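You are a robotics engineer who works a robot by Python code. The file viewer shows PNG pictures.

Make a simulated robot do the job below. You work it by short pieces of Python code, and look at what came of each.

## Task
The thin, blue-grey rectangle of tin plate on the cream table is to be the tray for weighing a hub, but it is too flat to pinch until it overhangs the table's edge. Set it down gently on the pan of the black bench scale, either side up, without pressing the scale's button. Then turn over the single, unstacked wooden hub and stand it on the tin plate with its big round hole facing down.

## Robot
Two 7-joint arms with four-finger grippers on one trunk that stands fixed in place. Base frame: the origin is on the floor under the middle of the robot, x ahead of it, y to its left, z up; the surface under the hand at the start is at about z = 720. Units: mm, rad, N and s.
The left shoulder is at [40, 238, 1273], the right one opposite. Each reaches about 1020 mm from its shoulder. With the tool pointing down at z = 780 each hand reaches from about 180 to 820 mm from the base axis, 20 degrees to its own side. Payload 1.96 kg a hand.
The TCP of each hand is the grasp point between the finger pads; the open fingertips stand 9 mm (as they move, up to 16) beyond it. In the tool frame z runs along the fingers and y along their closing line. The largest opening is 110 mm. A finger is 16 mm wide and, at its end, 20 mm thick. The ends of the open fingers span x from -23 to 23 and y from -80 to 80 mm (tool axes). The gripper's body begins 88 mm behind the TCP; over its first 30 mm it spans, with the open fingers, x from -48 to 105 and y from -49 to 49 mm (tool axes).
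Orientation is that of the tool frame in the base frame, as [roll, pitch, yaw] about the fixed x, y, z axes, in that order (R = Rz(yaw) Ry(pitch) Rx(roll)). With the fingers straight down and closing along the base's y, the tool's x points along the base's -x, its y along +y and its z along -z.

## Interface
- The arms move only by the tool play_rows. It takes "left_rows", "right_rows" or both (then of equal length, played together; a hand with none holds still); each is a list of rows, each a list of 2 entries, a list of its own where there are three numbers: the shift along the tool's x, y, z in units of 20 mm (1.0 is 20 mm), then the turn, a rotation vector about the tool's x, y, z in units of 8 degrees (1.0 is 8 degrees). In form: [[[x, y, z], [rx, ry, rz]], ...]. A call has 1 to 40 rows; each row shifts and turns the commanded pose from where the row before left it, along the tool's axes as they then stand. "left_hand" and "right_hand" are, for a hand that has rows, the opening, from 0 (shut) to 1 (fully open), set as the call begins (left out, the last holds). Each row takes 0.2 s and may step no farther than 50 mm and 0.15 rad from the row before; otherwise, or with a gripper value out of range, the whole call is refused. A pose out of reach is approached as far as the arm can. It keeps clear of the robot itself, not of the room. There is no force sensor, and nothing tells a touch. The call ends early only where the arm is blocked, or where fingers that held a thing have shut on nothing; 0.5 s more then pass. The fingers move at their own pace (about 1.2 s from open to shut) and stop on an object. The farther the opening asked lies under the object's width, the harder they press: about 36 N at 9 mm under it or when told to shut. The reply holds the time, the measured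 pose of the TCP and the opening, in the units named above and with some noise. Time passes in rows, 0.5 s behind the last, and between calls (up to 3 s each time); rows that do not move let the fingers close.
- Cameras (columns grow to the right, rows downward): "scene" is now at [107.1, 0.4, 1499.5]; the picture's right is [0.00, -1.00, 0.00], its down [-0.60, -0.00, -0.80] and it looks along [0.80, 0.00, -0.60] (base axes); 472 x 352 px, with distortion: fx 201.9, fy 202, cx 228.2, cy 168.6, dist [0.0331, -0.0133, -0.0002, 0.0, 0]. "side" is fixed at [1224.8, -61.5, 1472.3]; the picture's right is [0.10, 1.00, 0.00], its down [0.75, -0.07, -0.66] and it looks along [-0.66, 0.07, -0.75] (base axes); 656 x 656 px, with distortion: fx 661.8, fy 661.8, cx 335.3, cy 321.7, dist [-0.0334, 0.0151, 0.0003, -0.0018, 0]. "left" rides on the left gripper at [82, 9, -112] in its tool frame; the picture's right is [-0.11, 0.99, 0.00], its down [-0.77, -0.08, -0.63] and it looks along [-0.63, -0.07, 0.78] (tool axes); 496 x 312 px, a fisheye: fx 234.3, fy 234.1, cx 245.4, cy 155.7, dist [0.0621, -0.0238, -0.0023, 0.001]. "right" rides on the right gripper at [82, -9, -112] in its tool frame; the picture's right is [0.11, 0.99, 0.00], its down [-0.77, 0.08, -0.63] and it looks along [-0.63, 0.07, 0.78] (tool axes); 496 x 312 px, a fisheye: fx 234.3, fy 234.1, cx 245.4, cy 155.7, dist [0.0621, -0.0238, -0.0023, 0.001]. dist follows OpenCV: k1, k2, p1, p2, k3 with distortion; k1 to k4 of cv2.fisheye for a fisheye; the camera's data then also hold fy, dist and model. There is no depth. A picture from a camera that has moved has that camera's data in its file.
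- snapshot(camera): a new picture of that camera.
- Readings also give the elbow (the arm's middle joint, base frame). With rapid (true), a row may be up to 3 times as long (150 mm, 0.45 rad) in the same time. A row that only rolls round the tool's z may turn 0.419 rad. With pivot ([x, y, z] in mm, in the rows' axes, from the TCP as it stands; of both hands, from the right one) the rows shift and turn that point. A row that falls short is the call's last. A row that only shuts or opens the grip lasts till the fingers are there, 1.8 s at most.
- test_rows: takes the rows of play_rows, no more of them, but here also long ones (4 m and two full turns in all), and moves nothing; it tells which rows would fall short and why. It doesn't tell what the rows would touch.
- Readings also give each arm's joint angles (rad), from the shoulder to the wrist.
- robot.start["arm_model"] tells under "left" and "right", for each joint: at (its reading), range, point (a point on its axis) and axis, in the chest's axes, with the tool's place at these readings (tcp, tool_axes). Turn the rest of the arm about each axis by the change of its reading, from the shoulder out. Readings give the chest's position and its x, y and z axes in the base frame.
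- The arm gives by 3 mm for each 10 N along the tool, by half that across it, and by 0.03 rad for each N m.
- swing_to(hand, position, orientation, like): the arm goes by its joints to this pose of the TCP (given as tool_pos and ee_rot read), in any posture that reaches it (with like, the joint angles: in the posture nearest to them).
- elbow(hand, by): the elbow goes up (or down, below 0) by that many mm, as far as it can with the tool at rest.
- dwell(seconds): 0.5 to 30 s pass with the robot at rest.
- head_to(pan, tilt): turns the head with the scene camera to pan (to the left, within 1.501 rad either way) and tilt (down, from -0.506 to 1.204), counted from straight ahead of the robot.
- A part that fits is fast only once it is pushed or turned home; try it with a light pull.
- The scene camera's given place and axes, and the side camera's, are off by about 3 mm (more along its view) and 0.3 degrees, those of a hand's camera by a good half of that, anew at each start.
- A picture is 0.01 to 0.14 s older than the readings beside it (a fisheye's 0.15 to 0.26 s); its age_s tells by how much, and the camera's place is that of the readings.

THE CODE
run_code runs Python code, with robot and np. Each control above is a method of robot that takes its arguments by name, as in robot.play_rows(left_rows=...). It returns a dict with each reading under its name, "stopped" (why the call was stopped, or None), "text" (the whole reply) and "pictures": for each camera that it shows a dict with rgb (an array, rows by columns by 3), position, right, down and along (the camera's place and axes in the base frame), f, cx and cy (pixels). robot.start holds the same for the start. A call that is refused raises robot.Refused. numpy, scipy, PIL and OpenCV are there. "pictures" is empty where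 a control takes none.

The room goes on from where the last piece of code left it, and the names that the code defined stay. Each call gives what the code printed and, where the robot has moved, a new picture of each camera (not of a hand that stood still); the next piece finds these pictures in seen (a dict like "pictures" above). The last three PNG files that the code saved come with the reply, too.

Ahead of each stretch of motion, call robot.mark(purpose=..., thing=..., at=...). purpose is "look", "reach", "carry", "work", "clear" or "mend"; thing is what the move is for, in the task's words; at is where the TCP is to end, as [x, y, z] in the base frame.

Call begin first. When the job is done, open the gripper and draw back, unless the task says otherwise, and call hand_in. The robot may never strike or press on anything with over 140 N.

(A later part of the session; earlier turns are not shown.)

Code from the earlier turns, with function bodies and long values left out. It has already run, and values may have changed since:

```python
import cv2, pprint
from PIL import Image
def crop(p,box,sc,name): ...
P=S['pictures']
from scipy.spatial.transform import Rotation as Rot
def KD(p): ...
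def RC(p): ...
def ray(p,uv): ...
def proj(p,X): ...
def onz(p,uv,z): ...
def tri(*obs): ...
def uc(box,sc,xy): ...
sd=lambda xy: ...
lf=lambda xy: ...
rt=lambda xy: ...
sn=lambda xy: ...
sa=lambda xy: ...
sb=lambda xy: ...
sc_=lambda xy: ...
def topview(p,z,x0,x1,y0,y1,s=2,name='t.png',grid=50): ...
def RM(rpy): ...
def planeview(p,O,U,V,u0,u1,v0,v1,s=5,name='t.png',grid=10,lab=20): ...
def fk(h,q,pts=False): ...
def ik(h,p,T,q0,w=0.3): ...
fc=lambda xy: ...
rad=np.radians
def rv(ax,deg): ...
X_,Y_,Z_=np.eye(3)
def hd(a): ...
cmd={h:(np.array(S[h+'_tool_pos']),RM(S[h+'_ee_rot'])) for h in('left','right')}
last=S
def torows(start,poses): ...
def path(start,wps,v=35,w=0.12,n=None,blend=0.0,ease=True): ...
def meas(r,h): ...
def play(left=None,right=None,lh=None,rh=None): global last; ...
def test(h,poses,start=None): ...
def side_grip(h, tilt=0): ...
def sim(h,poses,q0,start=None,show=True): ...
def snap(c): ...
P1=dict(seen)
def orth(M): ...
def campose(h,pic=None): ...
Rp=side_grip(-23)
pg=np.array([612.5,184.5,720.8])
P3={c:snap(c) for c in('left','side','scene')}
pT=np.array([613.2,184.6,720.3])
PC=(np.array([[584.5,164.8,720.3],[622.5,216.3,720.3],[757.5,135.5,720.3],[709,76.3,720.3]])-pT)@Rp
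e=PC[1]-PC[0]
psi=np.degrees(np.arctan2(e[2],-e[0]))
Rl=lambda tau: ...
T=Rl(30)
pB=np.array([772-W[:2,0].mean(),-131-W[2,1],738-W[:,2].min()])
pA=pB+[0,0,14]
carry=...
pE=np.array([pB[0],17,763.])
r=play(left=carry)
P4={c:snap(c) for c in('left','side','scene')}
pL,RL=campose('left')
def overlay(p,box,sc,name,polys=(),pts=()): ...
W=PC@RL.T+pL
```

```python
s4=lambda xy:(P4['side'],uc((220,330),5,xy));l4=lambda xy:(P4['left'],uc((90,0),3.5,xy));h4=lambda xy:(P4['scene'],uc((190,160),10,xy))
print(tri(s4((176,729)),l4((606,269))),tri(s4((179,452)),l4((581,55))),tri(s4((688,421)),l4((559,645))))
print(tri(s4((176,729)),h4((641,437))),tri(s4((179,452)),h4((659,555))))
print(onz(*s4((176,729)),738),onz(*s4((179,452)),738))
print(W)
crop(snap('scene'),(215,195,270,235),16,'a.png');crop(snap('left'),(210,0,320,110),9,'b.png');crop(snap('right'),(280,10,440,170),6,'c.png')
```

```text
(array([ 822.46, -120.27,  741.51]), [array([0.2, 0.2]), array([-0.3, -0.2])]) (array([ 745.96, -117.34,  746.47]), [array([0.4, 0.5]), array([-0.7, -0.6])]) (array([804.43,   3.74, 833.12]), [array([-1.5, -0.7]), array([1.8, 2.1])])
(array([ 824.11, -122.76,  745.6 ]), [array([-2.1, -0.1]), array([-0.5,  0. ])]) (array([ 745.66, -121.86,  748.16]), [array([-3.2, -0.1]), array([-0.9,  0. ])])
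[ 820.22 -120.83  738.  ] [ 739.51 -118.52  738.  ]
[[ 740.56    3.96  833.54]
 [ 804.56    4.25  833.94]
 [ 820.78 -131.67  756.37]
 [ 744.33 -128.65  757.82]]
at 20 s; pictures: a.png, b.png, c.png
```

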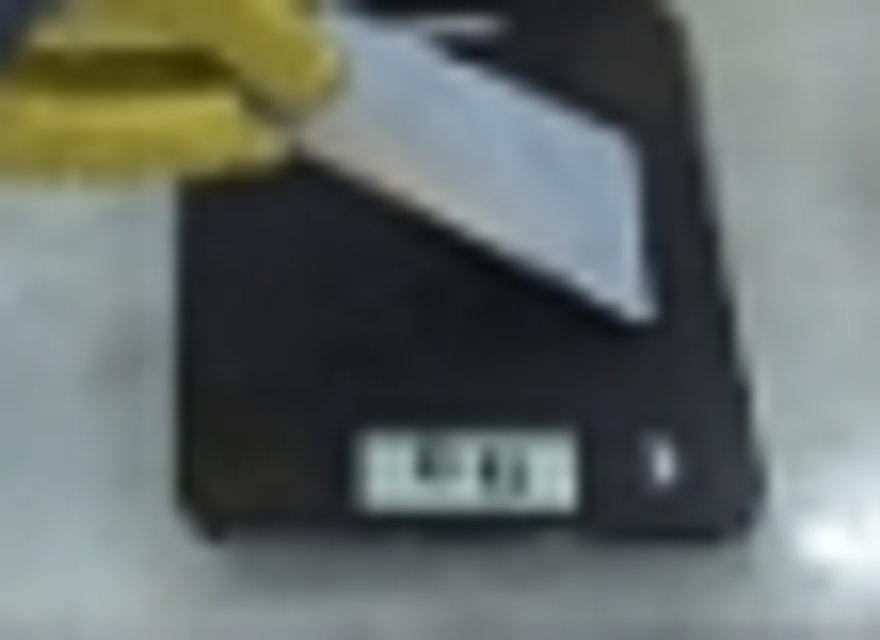

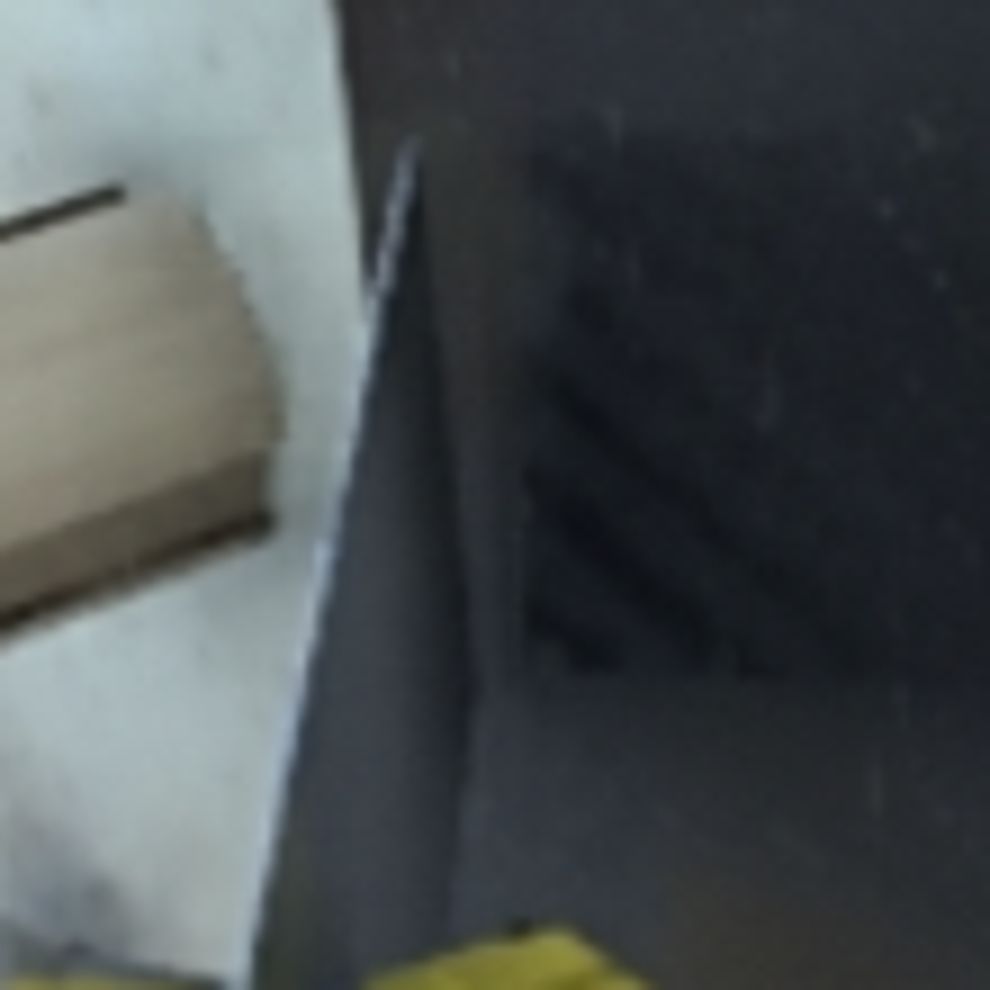

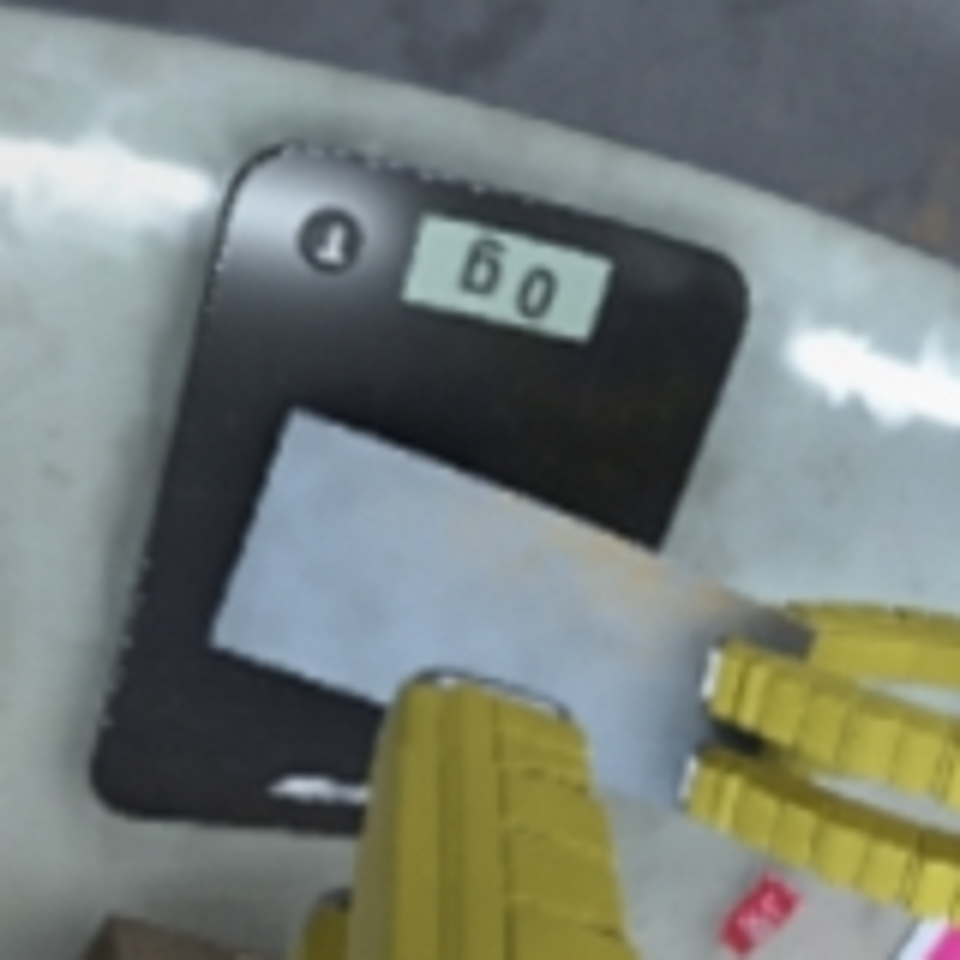

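```python
print(fk('left',last['left_joint angles'])[0])
cmd['left']=(cmd['left'][0]+[0.2,0,1.8],cmd['left'][1])
ps=[(np.array([773,y,z]),T) for y,z in((-6,824.5),(-6.3,822),(-6.3,819),(-6,815),(-5,811),(-4,808.5))]
r=play(left=ps)
def look():
    global Q,pL,RL
    Q={c:snap(c) for c in('left','side','scene','right')}
    pL,RL=campose('left',Q['left']);print('cam',pL,np.degrees(Rot.from_matrix(RL@cmd['left'][1].T).as_rotvec()),'fk',fk('left',last['left_joint angles'])[0])
look()
crop(Q['side'],(220,330,450,540),5,'a.png');crop(Q['left'],(90,0,420,290),3.5,'b.png');crop(Q['right'],(280,10,460,170),6,'c.png')
```

```text
[771.27  -5.59 825.64]
left 6 rows; at [772.1  -4.6 807.6] err [-0.9 -0.6 -0.9] rot err deg [-0.44 -0.54  0.14] w 0.0 q [1.091, 0.215, -1.585, 0.644, -0.691, 0.843, 2.663] elbow [431.6, 299.9, 1070.2]
cam [771.84  -4.41 807.94] [-0.39 -0.44  0.01] fk [771.56  -4.48 807.79]
at 21 s; pictures: scene, left, side, a.png, b.png, c.png
```

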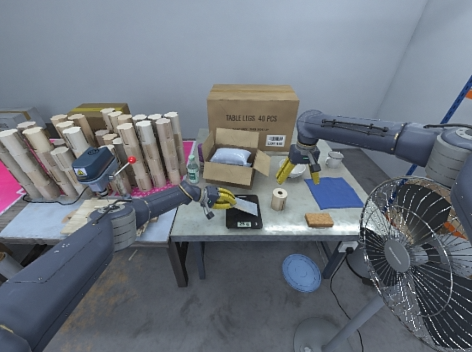

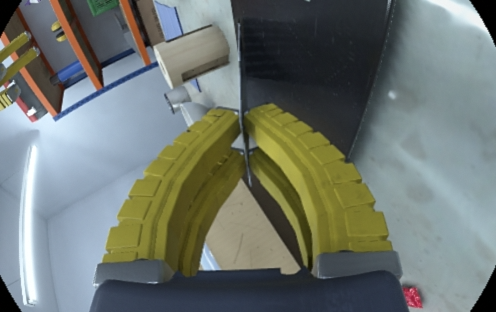

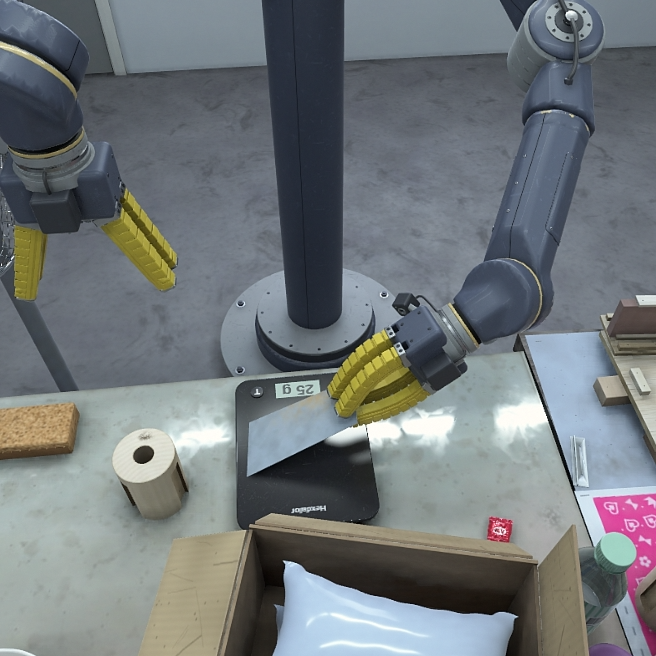

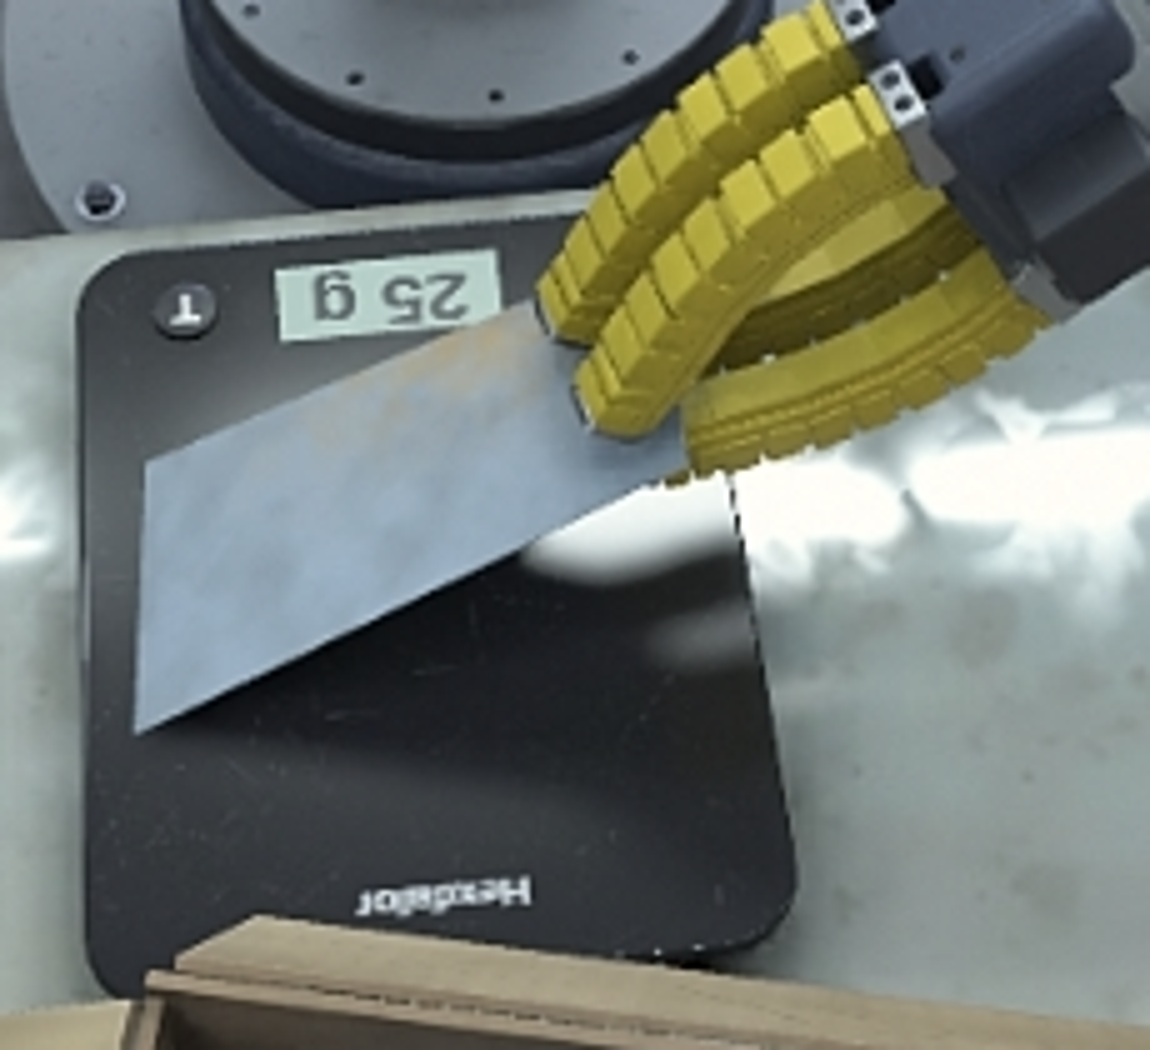

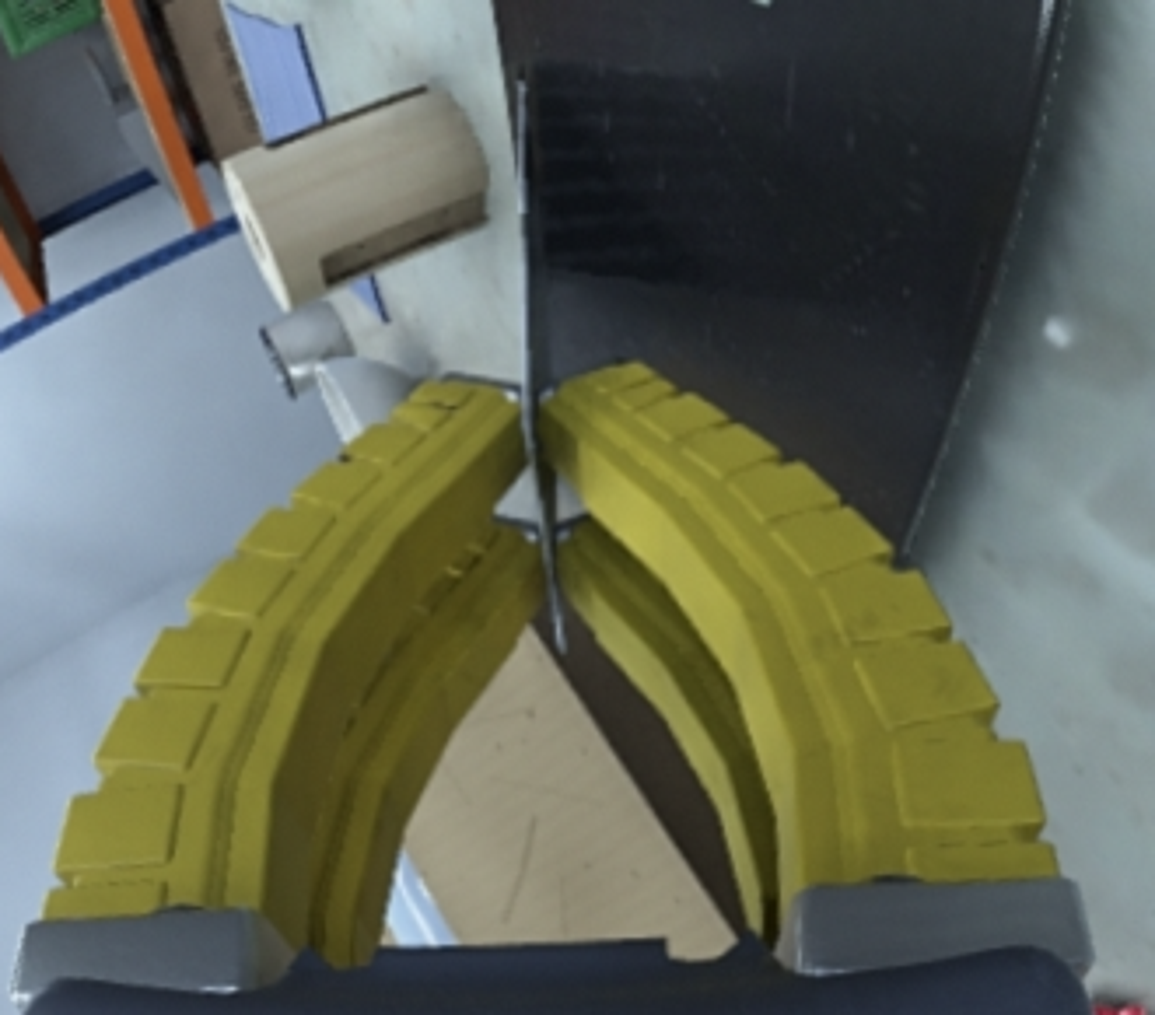

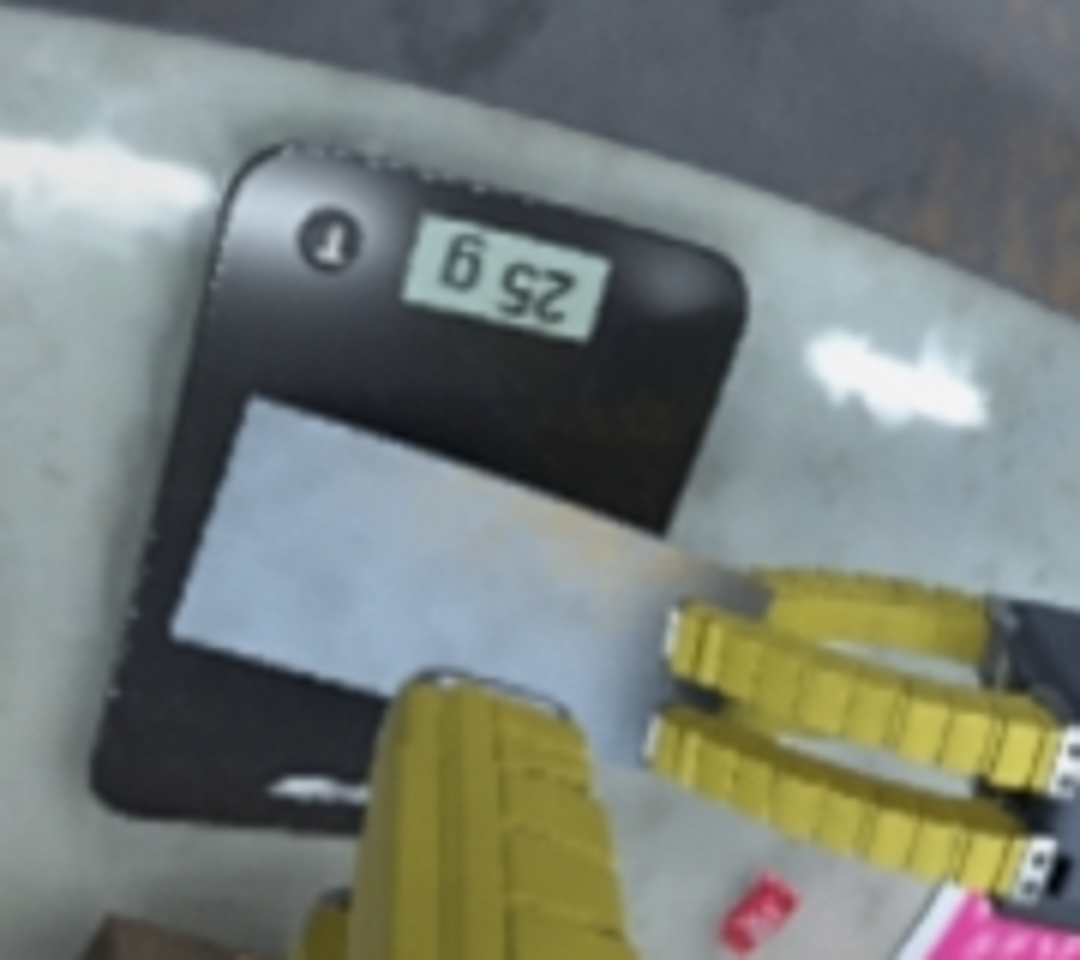

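```python
print(onz(Q['side'],uc((220,330),5,(135,736)),738),onz(Q['side'],uc((220,330),5,(146,463)),739))
cmd['left']=(np.array([772.2,-4.4,808]),Rot.from_rotvec(rad([-.25,-.35,0])).as_matrix()@cmd['left'][1])
robot.mark(purpose='carry',thing='tin plate',at=[772,24,762])
r=play(left=[cmd['left']]*3+path(cmd['left'],[([772,4.5,780],Rl(45))],n=9),lh=0.27)
look()
crop(Q['side'],(220,330,450,540),5,'a.png');crop(Q['left'],(90,0,420,290),3.5,'b.png');crop(Q['right'],(280,10,460,170),6,'c.png')
```

```text
[ 821.16 -130.9   738.  ] [ 742.73 -127.08  739.  ]
left 12 rows; at [773.    4.1 779. ] err [ 1.  -0.4 -1. ] rot err deg [ 0.04 -0.    0.07] w 31.2 q [1.187, 0.194, -1.827, 0.702, -0.817, 0.698, 2.95] elbow [444.9, 292.2, 1100.0]
cam [773.37   4.64 779.75] [-0.05 -0.05  0.04] fk [771.7    4.19 779.5 ]
at 24 s; pictures: scene, left, side, a.png, b.png, c.png
```

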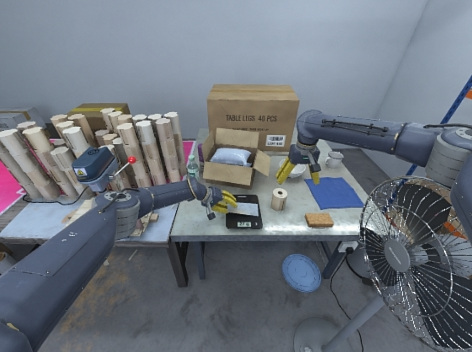

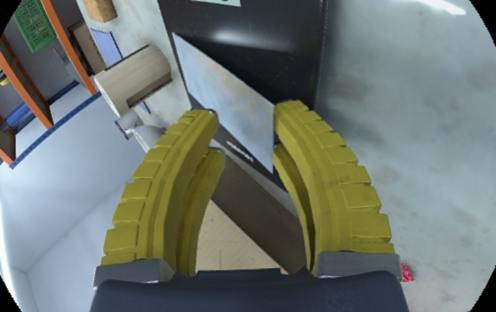

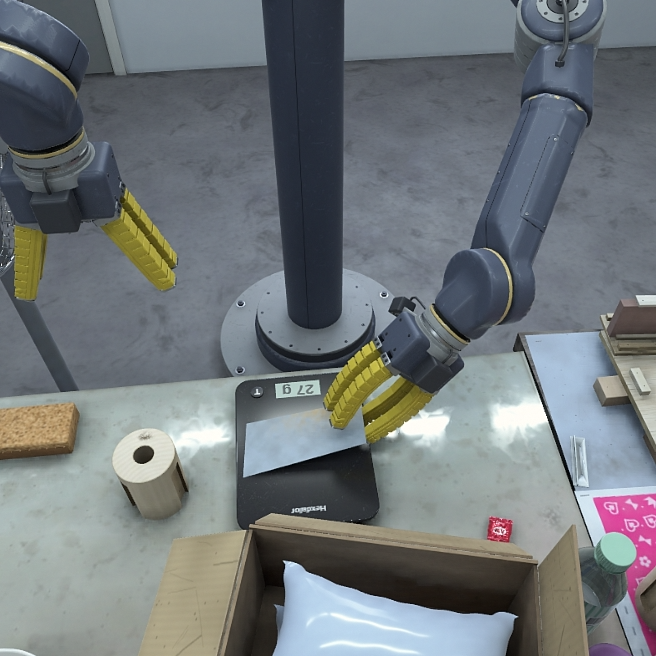

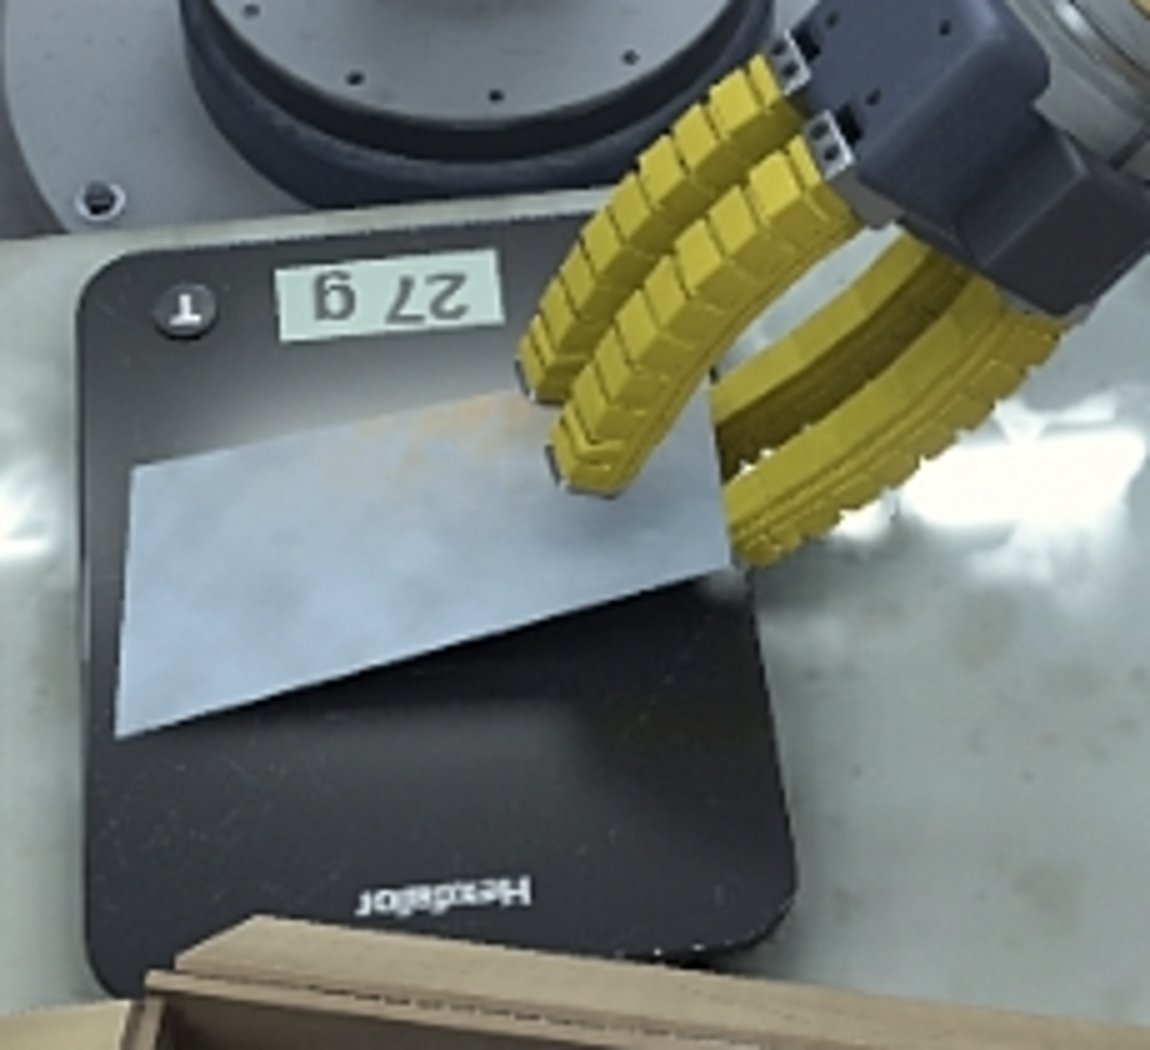

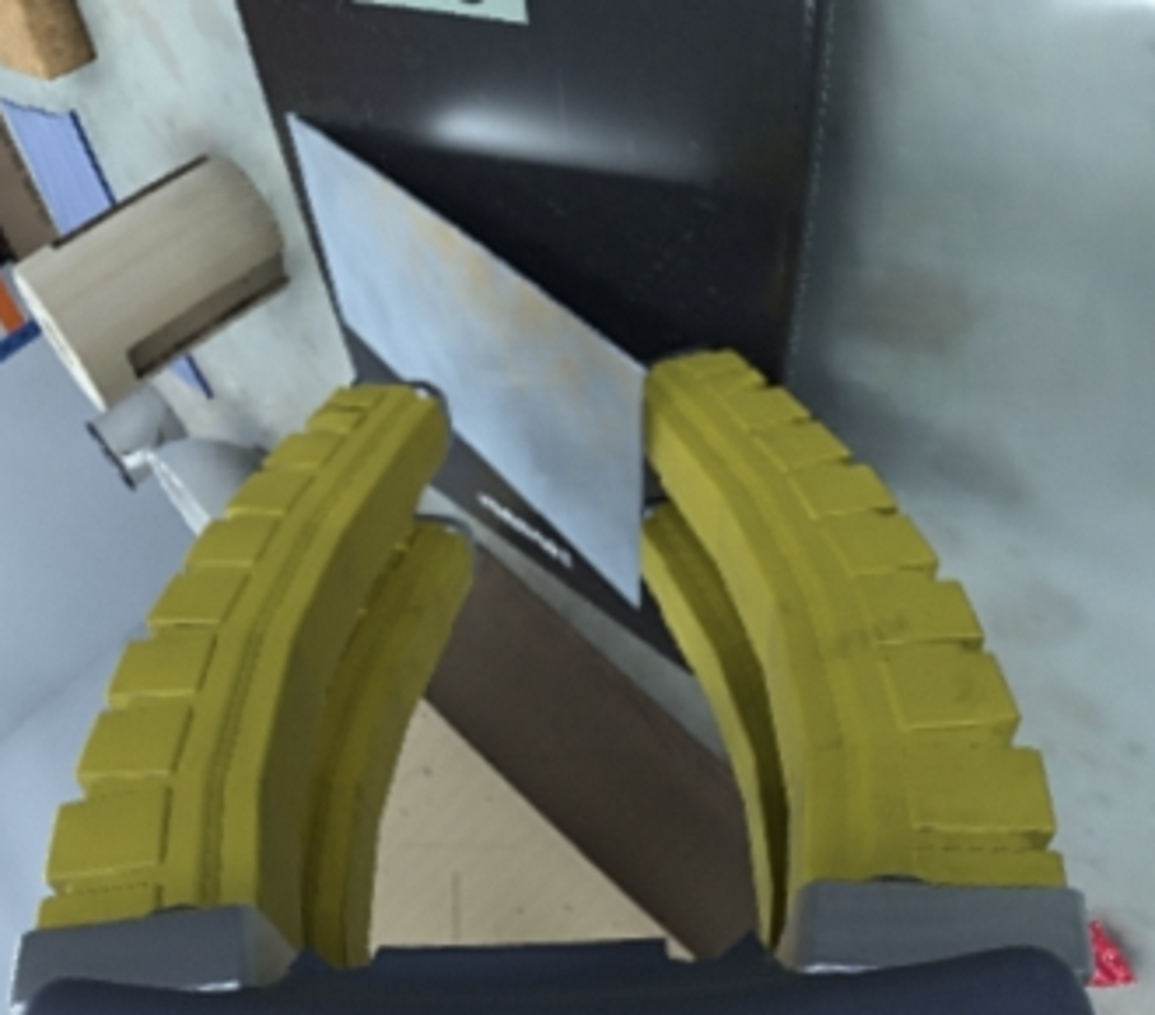

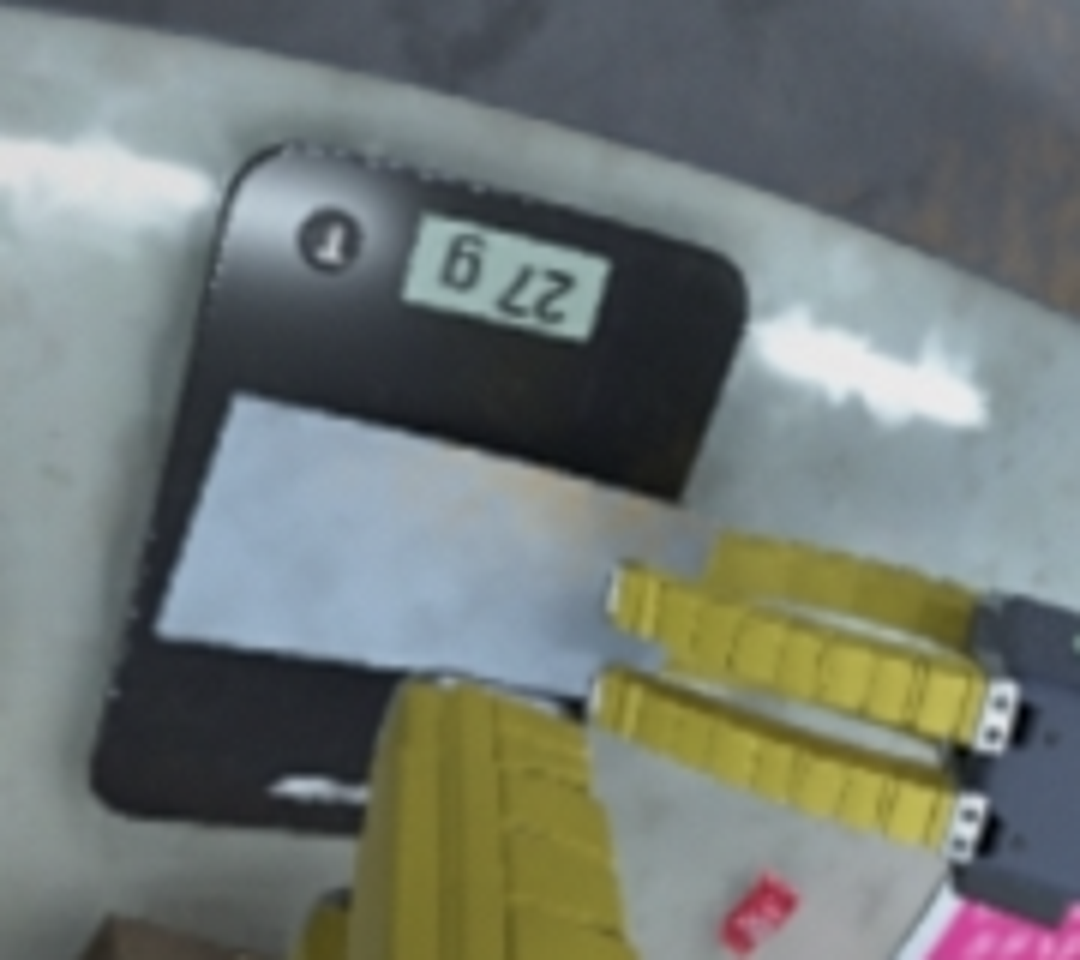

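```python
P5=dict(Q);pL=np.array([772.8,4.4,779.4]);RL=Rl(45)
s5=lambda xy:(Q['side'],uc((220,330),5,xy));l5=lambda xy:(Q['left'],uc((90,0),3.5,xy));r5=lambda xy:(Q['right'],uc((280,10),6,xy))
for o in [(s5((116,739)),l5((345,323)),r5((153,635))),(s5((132,468)),l5((288,113)),r5((235,393))),(s5((730,566)),l5((639,610))),(s5((504,322)),l5((528,24)))]:
    X,e=tri(*o);print(X,e,(X-pL)@RL)
print(onz(*s5((116,739)),738.5),onz(*s5((132,468)),738.5))
for z in(738,736):print([onz(*l5(xy),z) for xy in((808,10),(806,120),(790,300),(240,20),(330,295),(528,24))])
planeview(Q['side'],pL-23*RL[:,0],RL[:,1],RL[:,2],-60,60,-100,30,8,'a.png')
planeview(Q['left'],pL+20*RL[:,0],-Y_,Z_,-70,40,-70,40,9,'b.png');print(pL+20*RL[:,0])
overlay(Q['scene'],(200,180,270,235),14,'c.png',pts=[pL+RL@np.array(v) for v in([21,31,15.5],[21,17.5,11],[21,-31,15.5])]+[[750,23.5,738],[700,23.5,738]])
```

```text
[ 822.36 -135.89  737.1 ] [array([-0.2,  1. ]), array([-0.7, -0.5]), array([ 0.6, -0. ])] [-17.48 -69.47 137.1 ]
[ 744.53 -130.82  736.73] [array([0.1, 1.3]), array([-1.5, -1.8]), array([0.6, 0.5])] [ 57.36 -65.34 115.52]
[806.38  16.8  769.37] [array([-0.3, -0.1]), array([0.5, 0.4])] [-33.09  15.74   6.3 ]
[708.96 -29.69 739.9 ] [array([0.6, 0.6]), array([-1.7, -1.1])] [74.29  4.07 35.53]
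[ 821.8 -135.5  738.5] [ 743.58 -130.78  738.5 ]
[array([699.07,  21.62, 738.  ]), array([714.83,  22.56, 738.  ]), array([745.9 ,  23.12, 738.  ]), array([ 718.73, -138.  ,  738.  ]), array([ 811.24, -136.58,  738.  ]), array([710.32, -30.41, 738.  ])]
[array([699.73,  20.57, 736.  ]), array([715.81,  21.52, 736.  ]), array([747.5 ,  22.09, 736.  ]), array([ 719.78, -142.28,  736.  ]), array([ 814.16, -140.83,  736.  ]), array([711.2 , -32.51, 736.  ])]
[753.36   1.02 776.12]
at 24 s; pictures: a.png, b.png, c.png
```

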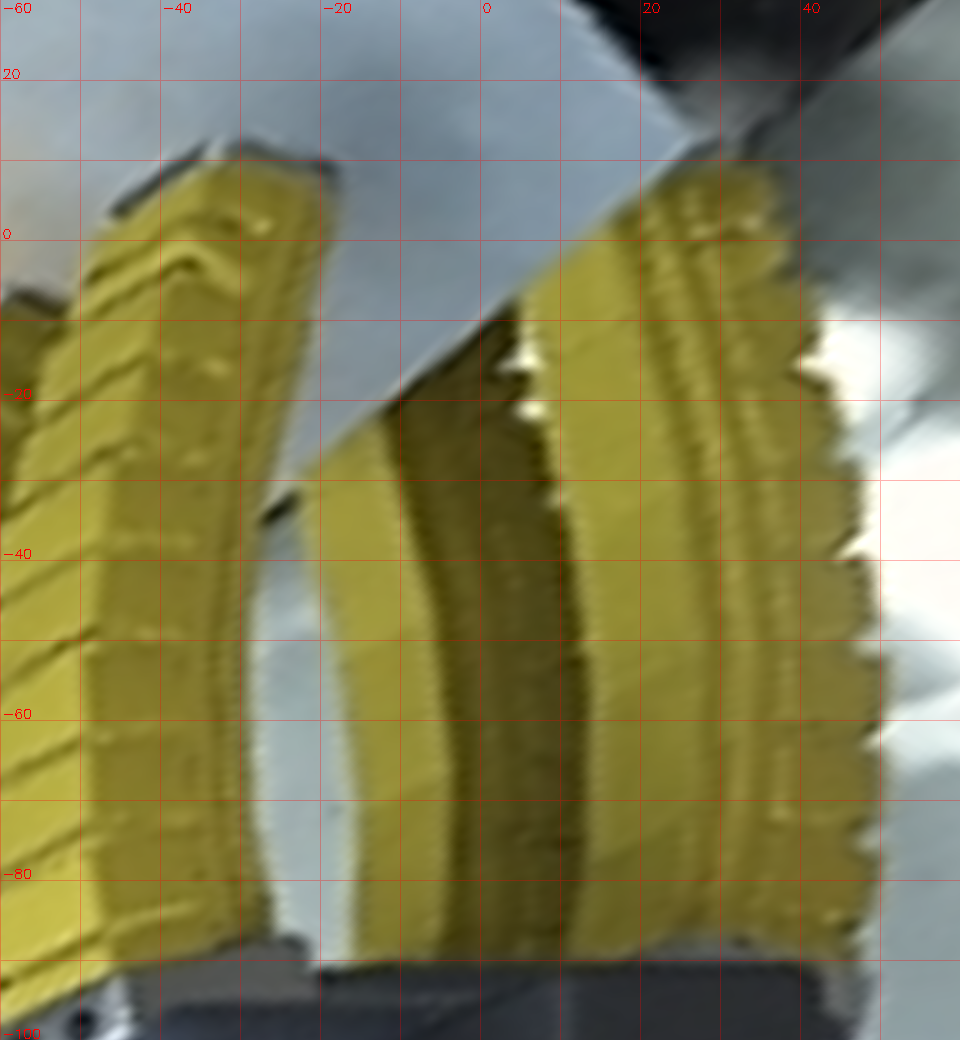

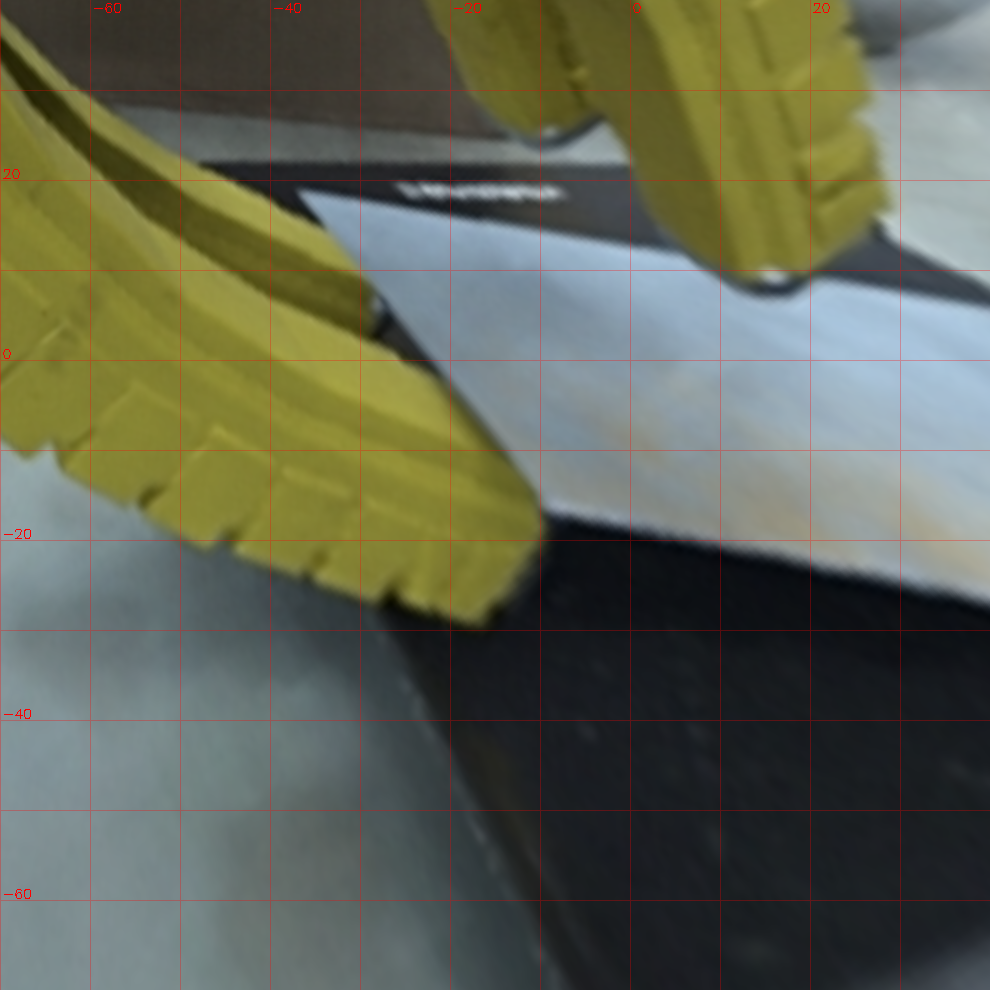

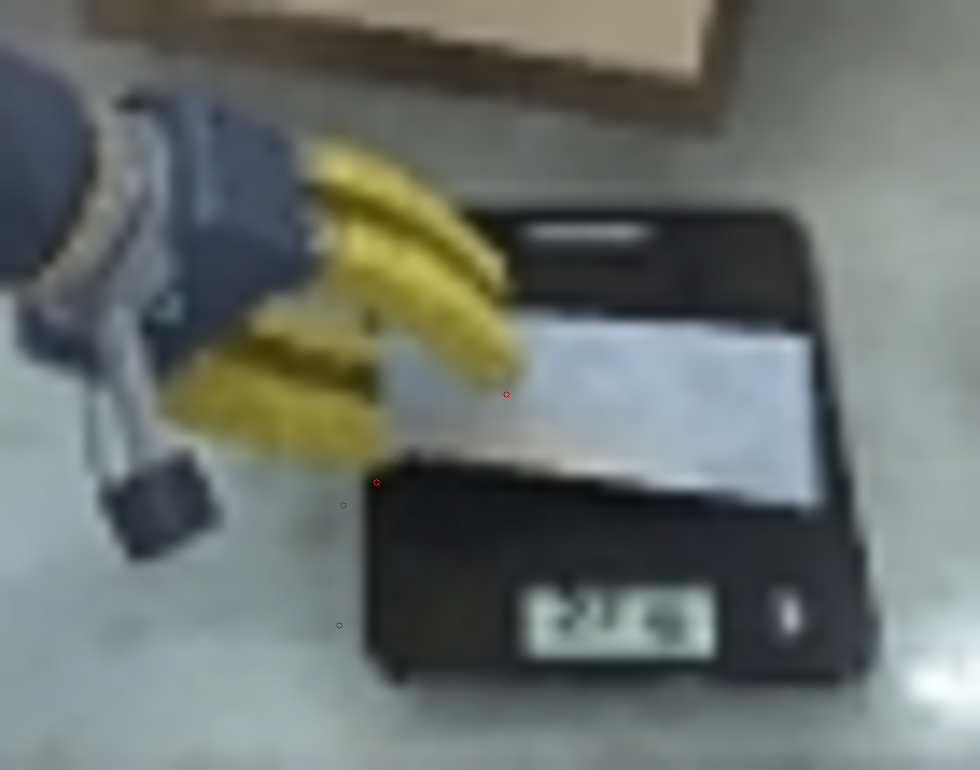

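```python
b0=cmd['left'][0].copy()
r=play(left=[(b0+[0,dy,dz],Rl(45)) for dy,dz in((.5,-1.5),(1.5,-3.5),(3,-5.2),(4.5,-6),(5.5,-6.3))])
look()
crop(Q['side'],(220,330,450,540),5,'a.png');crop(Q['left'],(200,30,380,200),6,'b.png')
planeview(Q['left'],[753,0,737],-Y_,Z_,-70,40,-30,70,9,'c.png')
```

```text
left 5 rows; at [772.3  10.5 772.9] err [ 0.3  0.5 -0.8] rot err deg [-0.2   0.02 -0.02] w 30.8 q [1.175, 0.192, -1.817, 0.677, -0.812, 0.714, 2.92] elbow [442.1, 289.8, 1094.7]
cam [770.31   9.52 772.21] [-0.08 -0.   -0.06] fk [772.37   9.77 773.87]
at 26 s; pictures: scene, left, side, a.png, b.png, c.png
```

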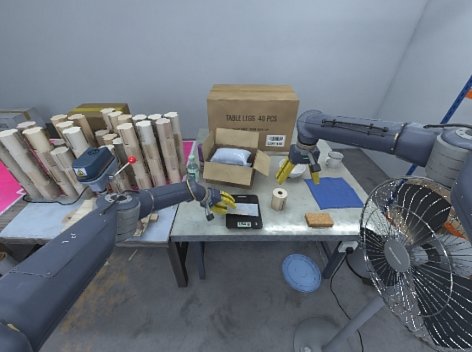

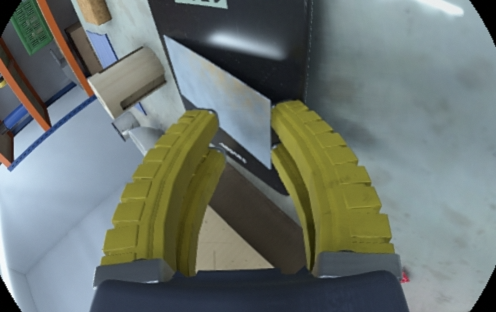

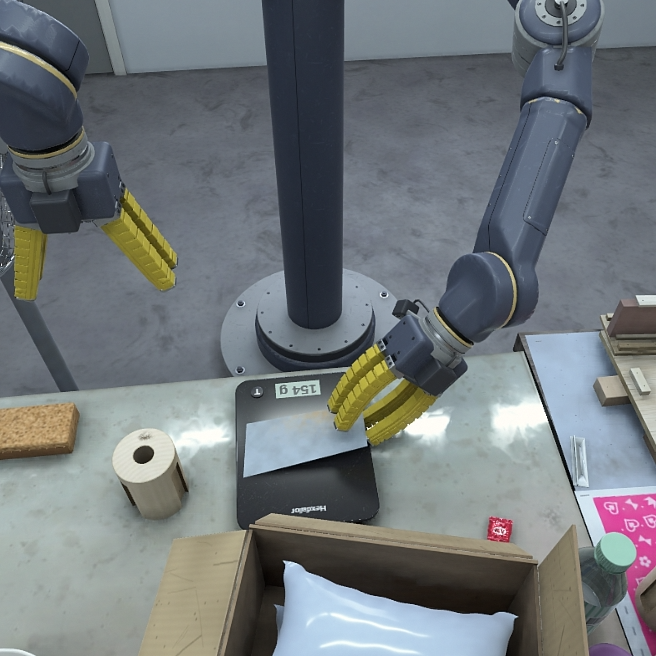

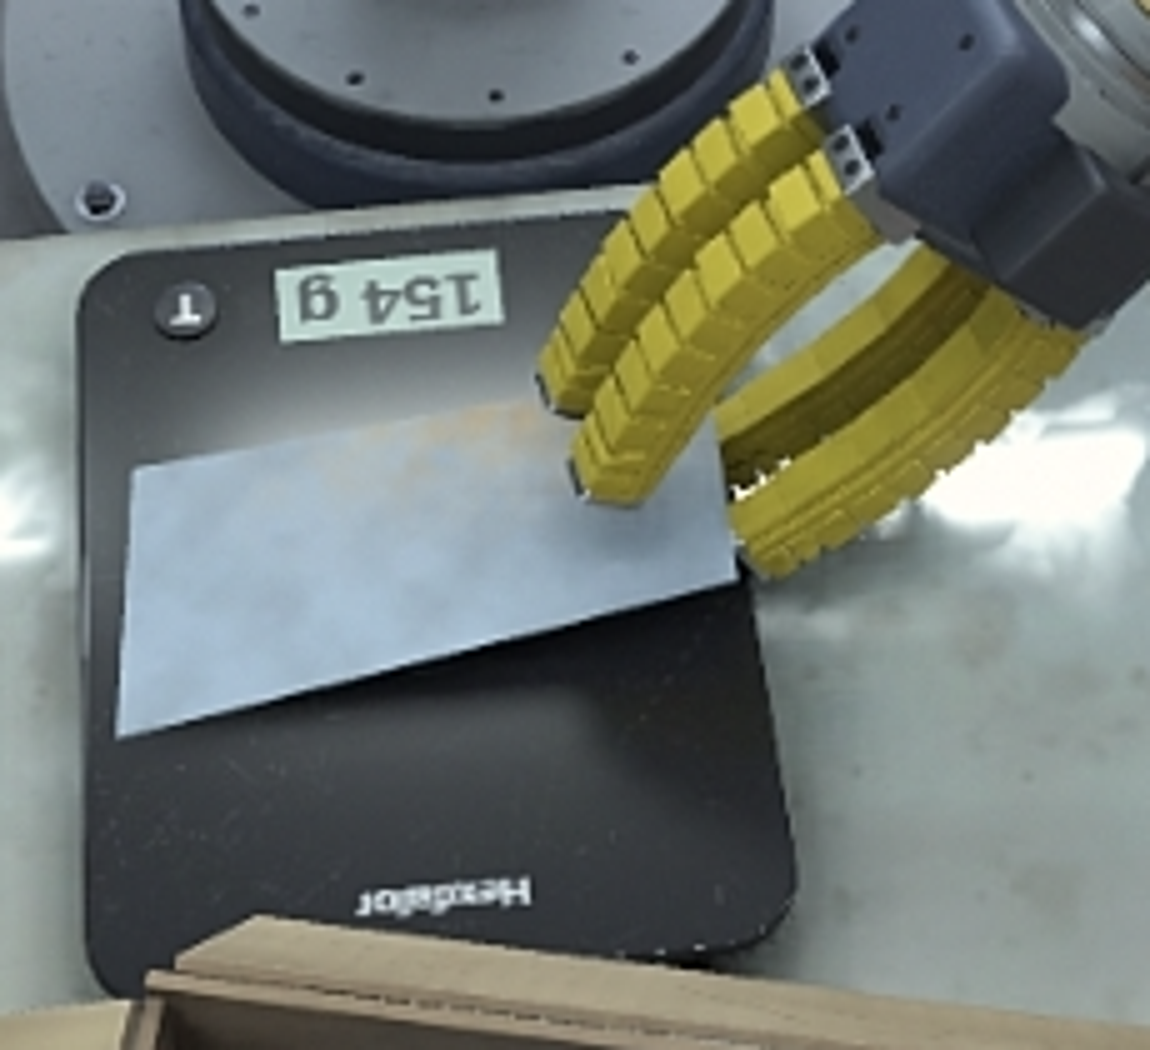

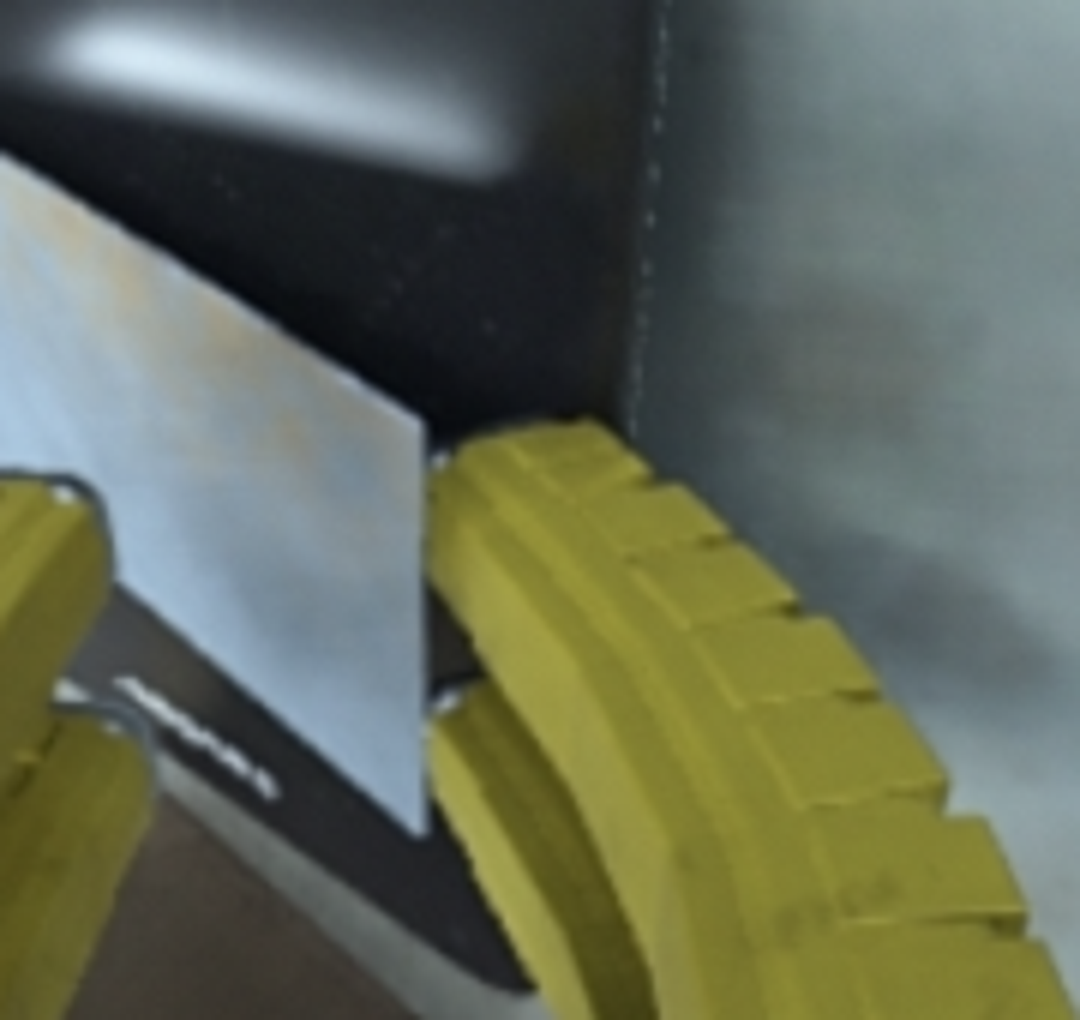

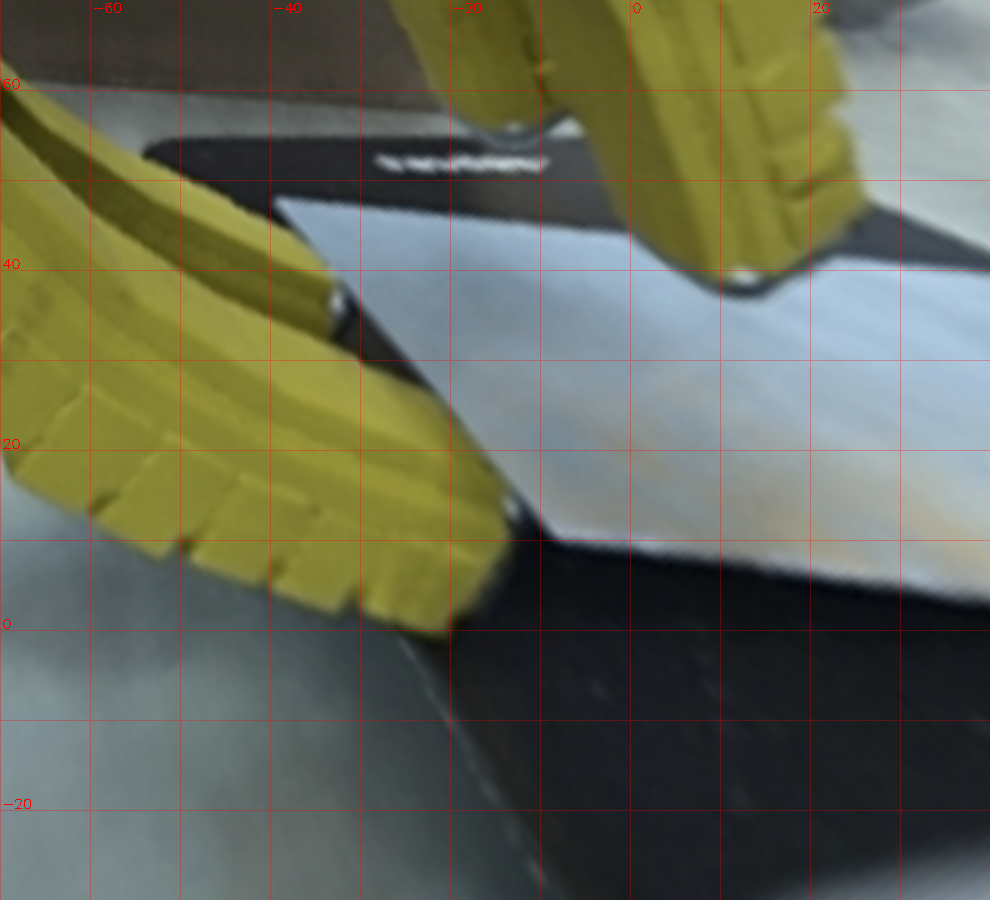

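```python
b0=cmd['left'][0].copy()
r=play(left=[(b0+[0,dy,dz],Rl(45)) for dy,dz in((1,0),(2,0),(3,-.7),(4,-1.9),(5,-3.3),(6,-4.8),(7.5,-6.8),(10,-8.5),(14,-9))])
look()
crop(Q['side'],(220,330,450,540),5,'a.png');crop(Q['left'],(90,0,420,290),3.5,'b.png')
topview(Q['side'],738,660,900,-160,60,4,'c.png',grid=20);
```

```text
left 9 rows; at [772.3  24.9 763.7] err [ 0.3  0.9 -1. ] rot err deg [-0.22  0.13  0.09] w 31.2 q [1.157, 0.204, -1.801, 0.654, -0.806, 0.737, 2.875] elbow [438.8, 296.6, 1089.8]
cam [772.12  24.01 764.11] [-0.11  0.12  0.05] fk [771.75  25.25 764.8 ]
at 28 s; pictures: scene, left, side, a.png, b.png, c.png
```

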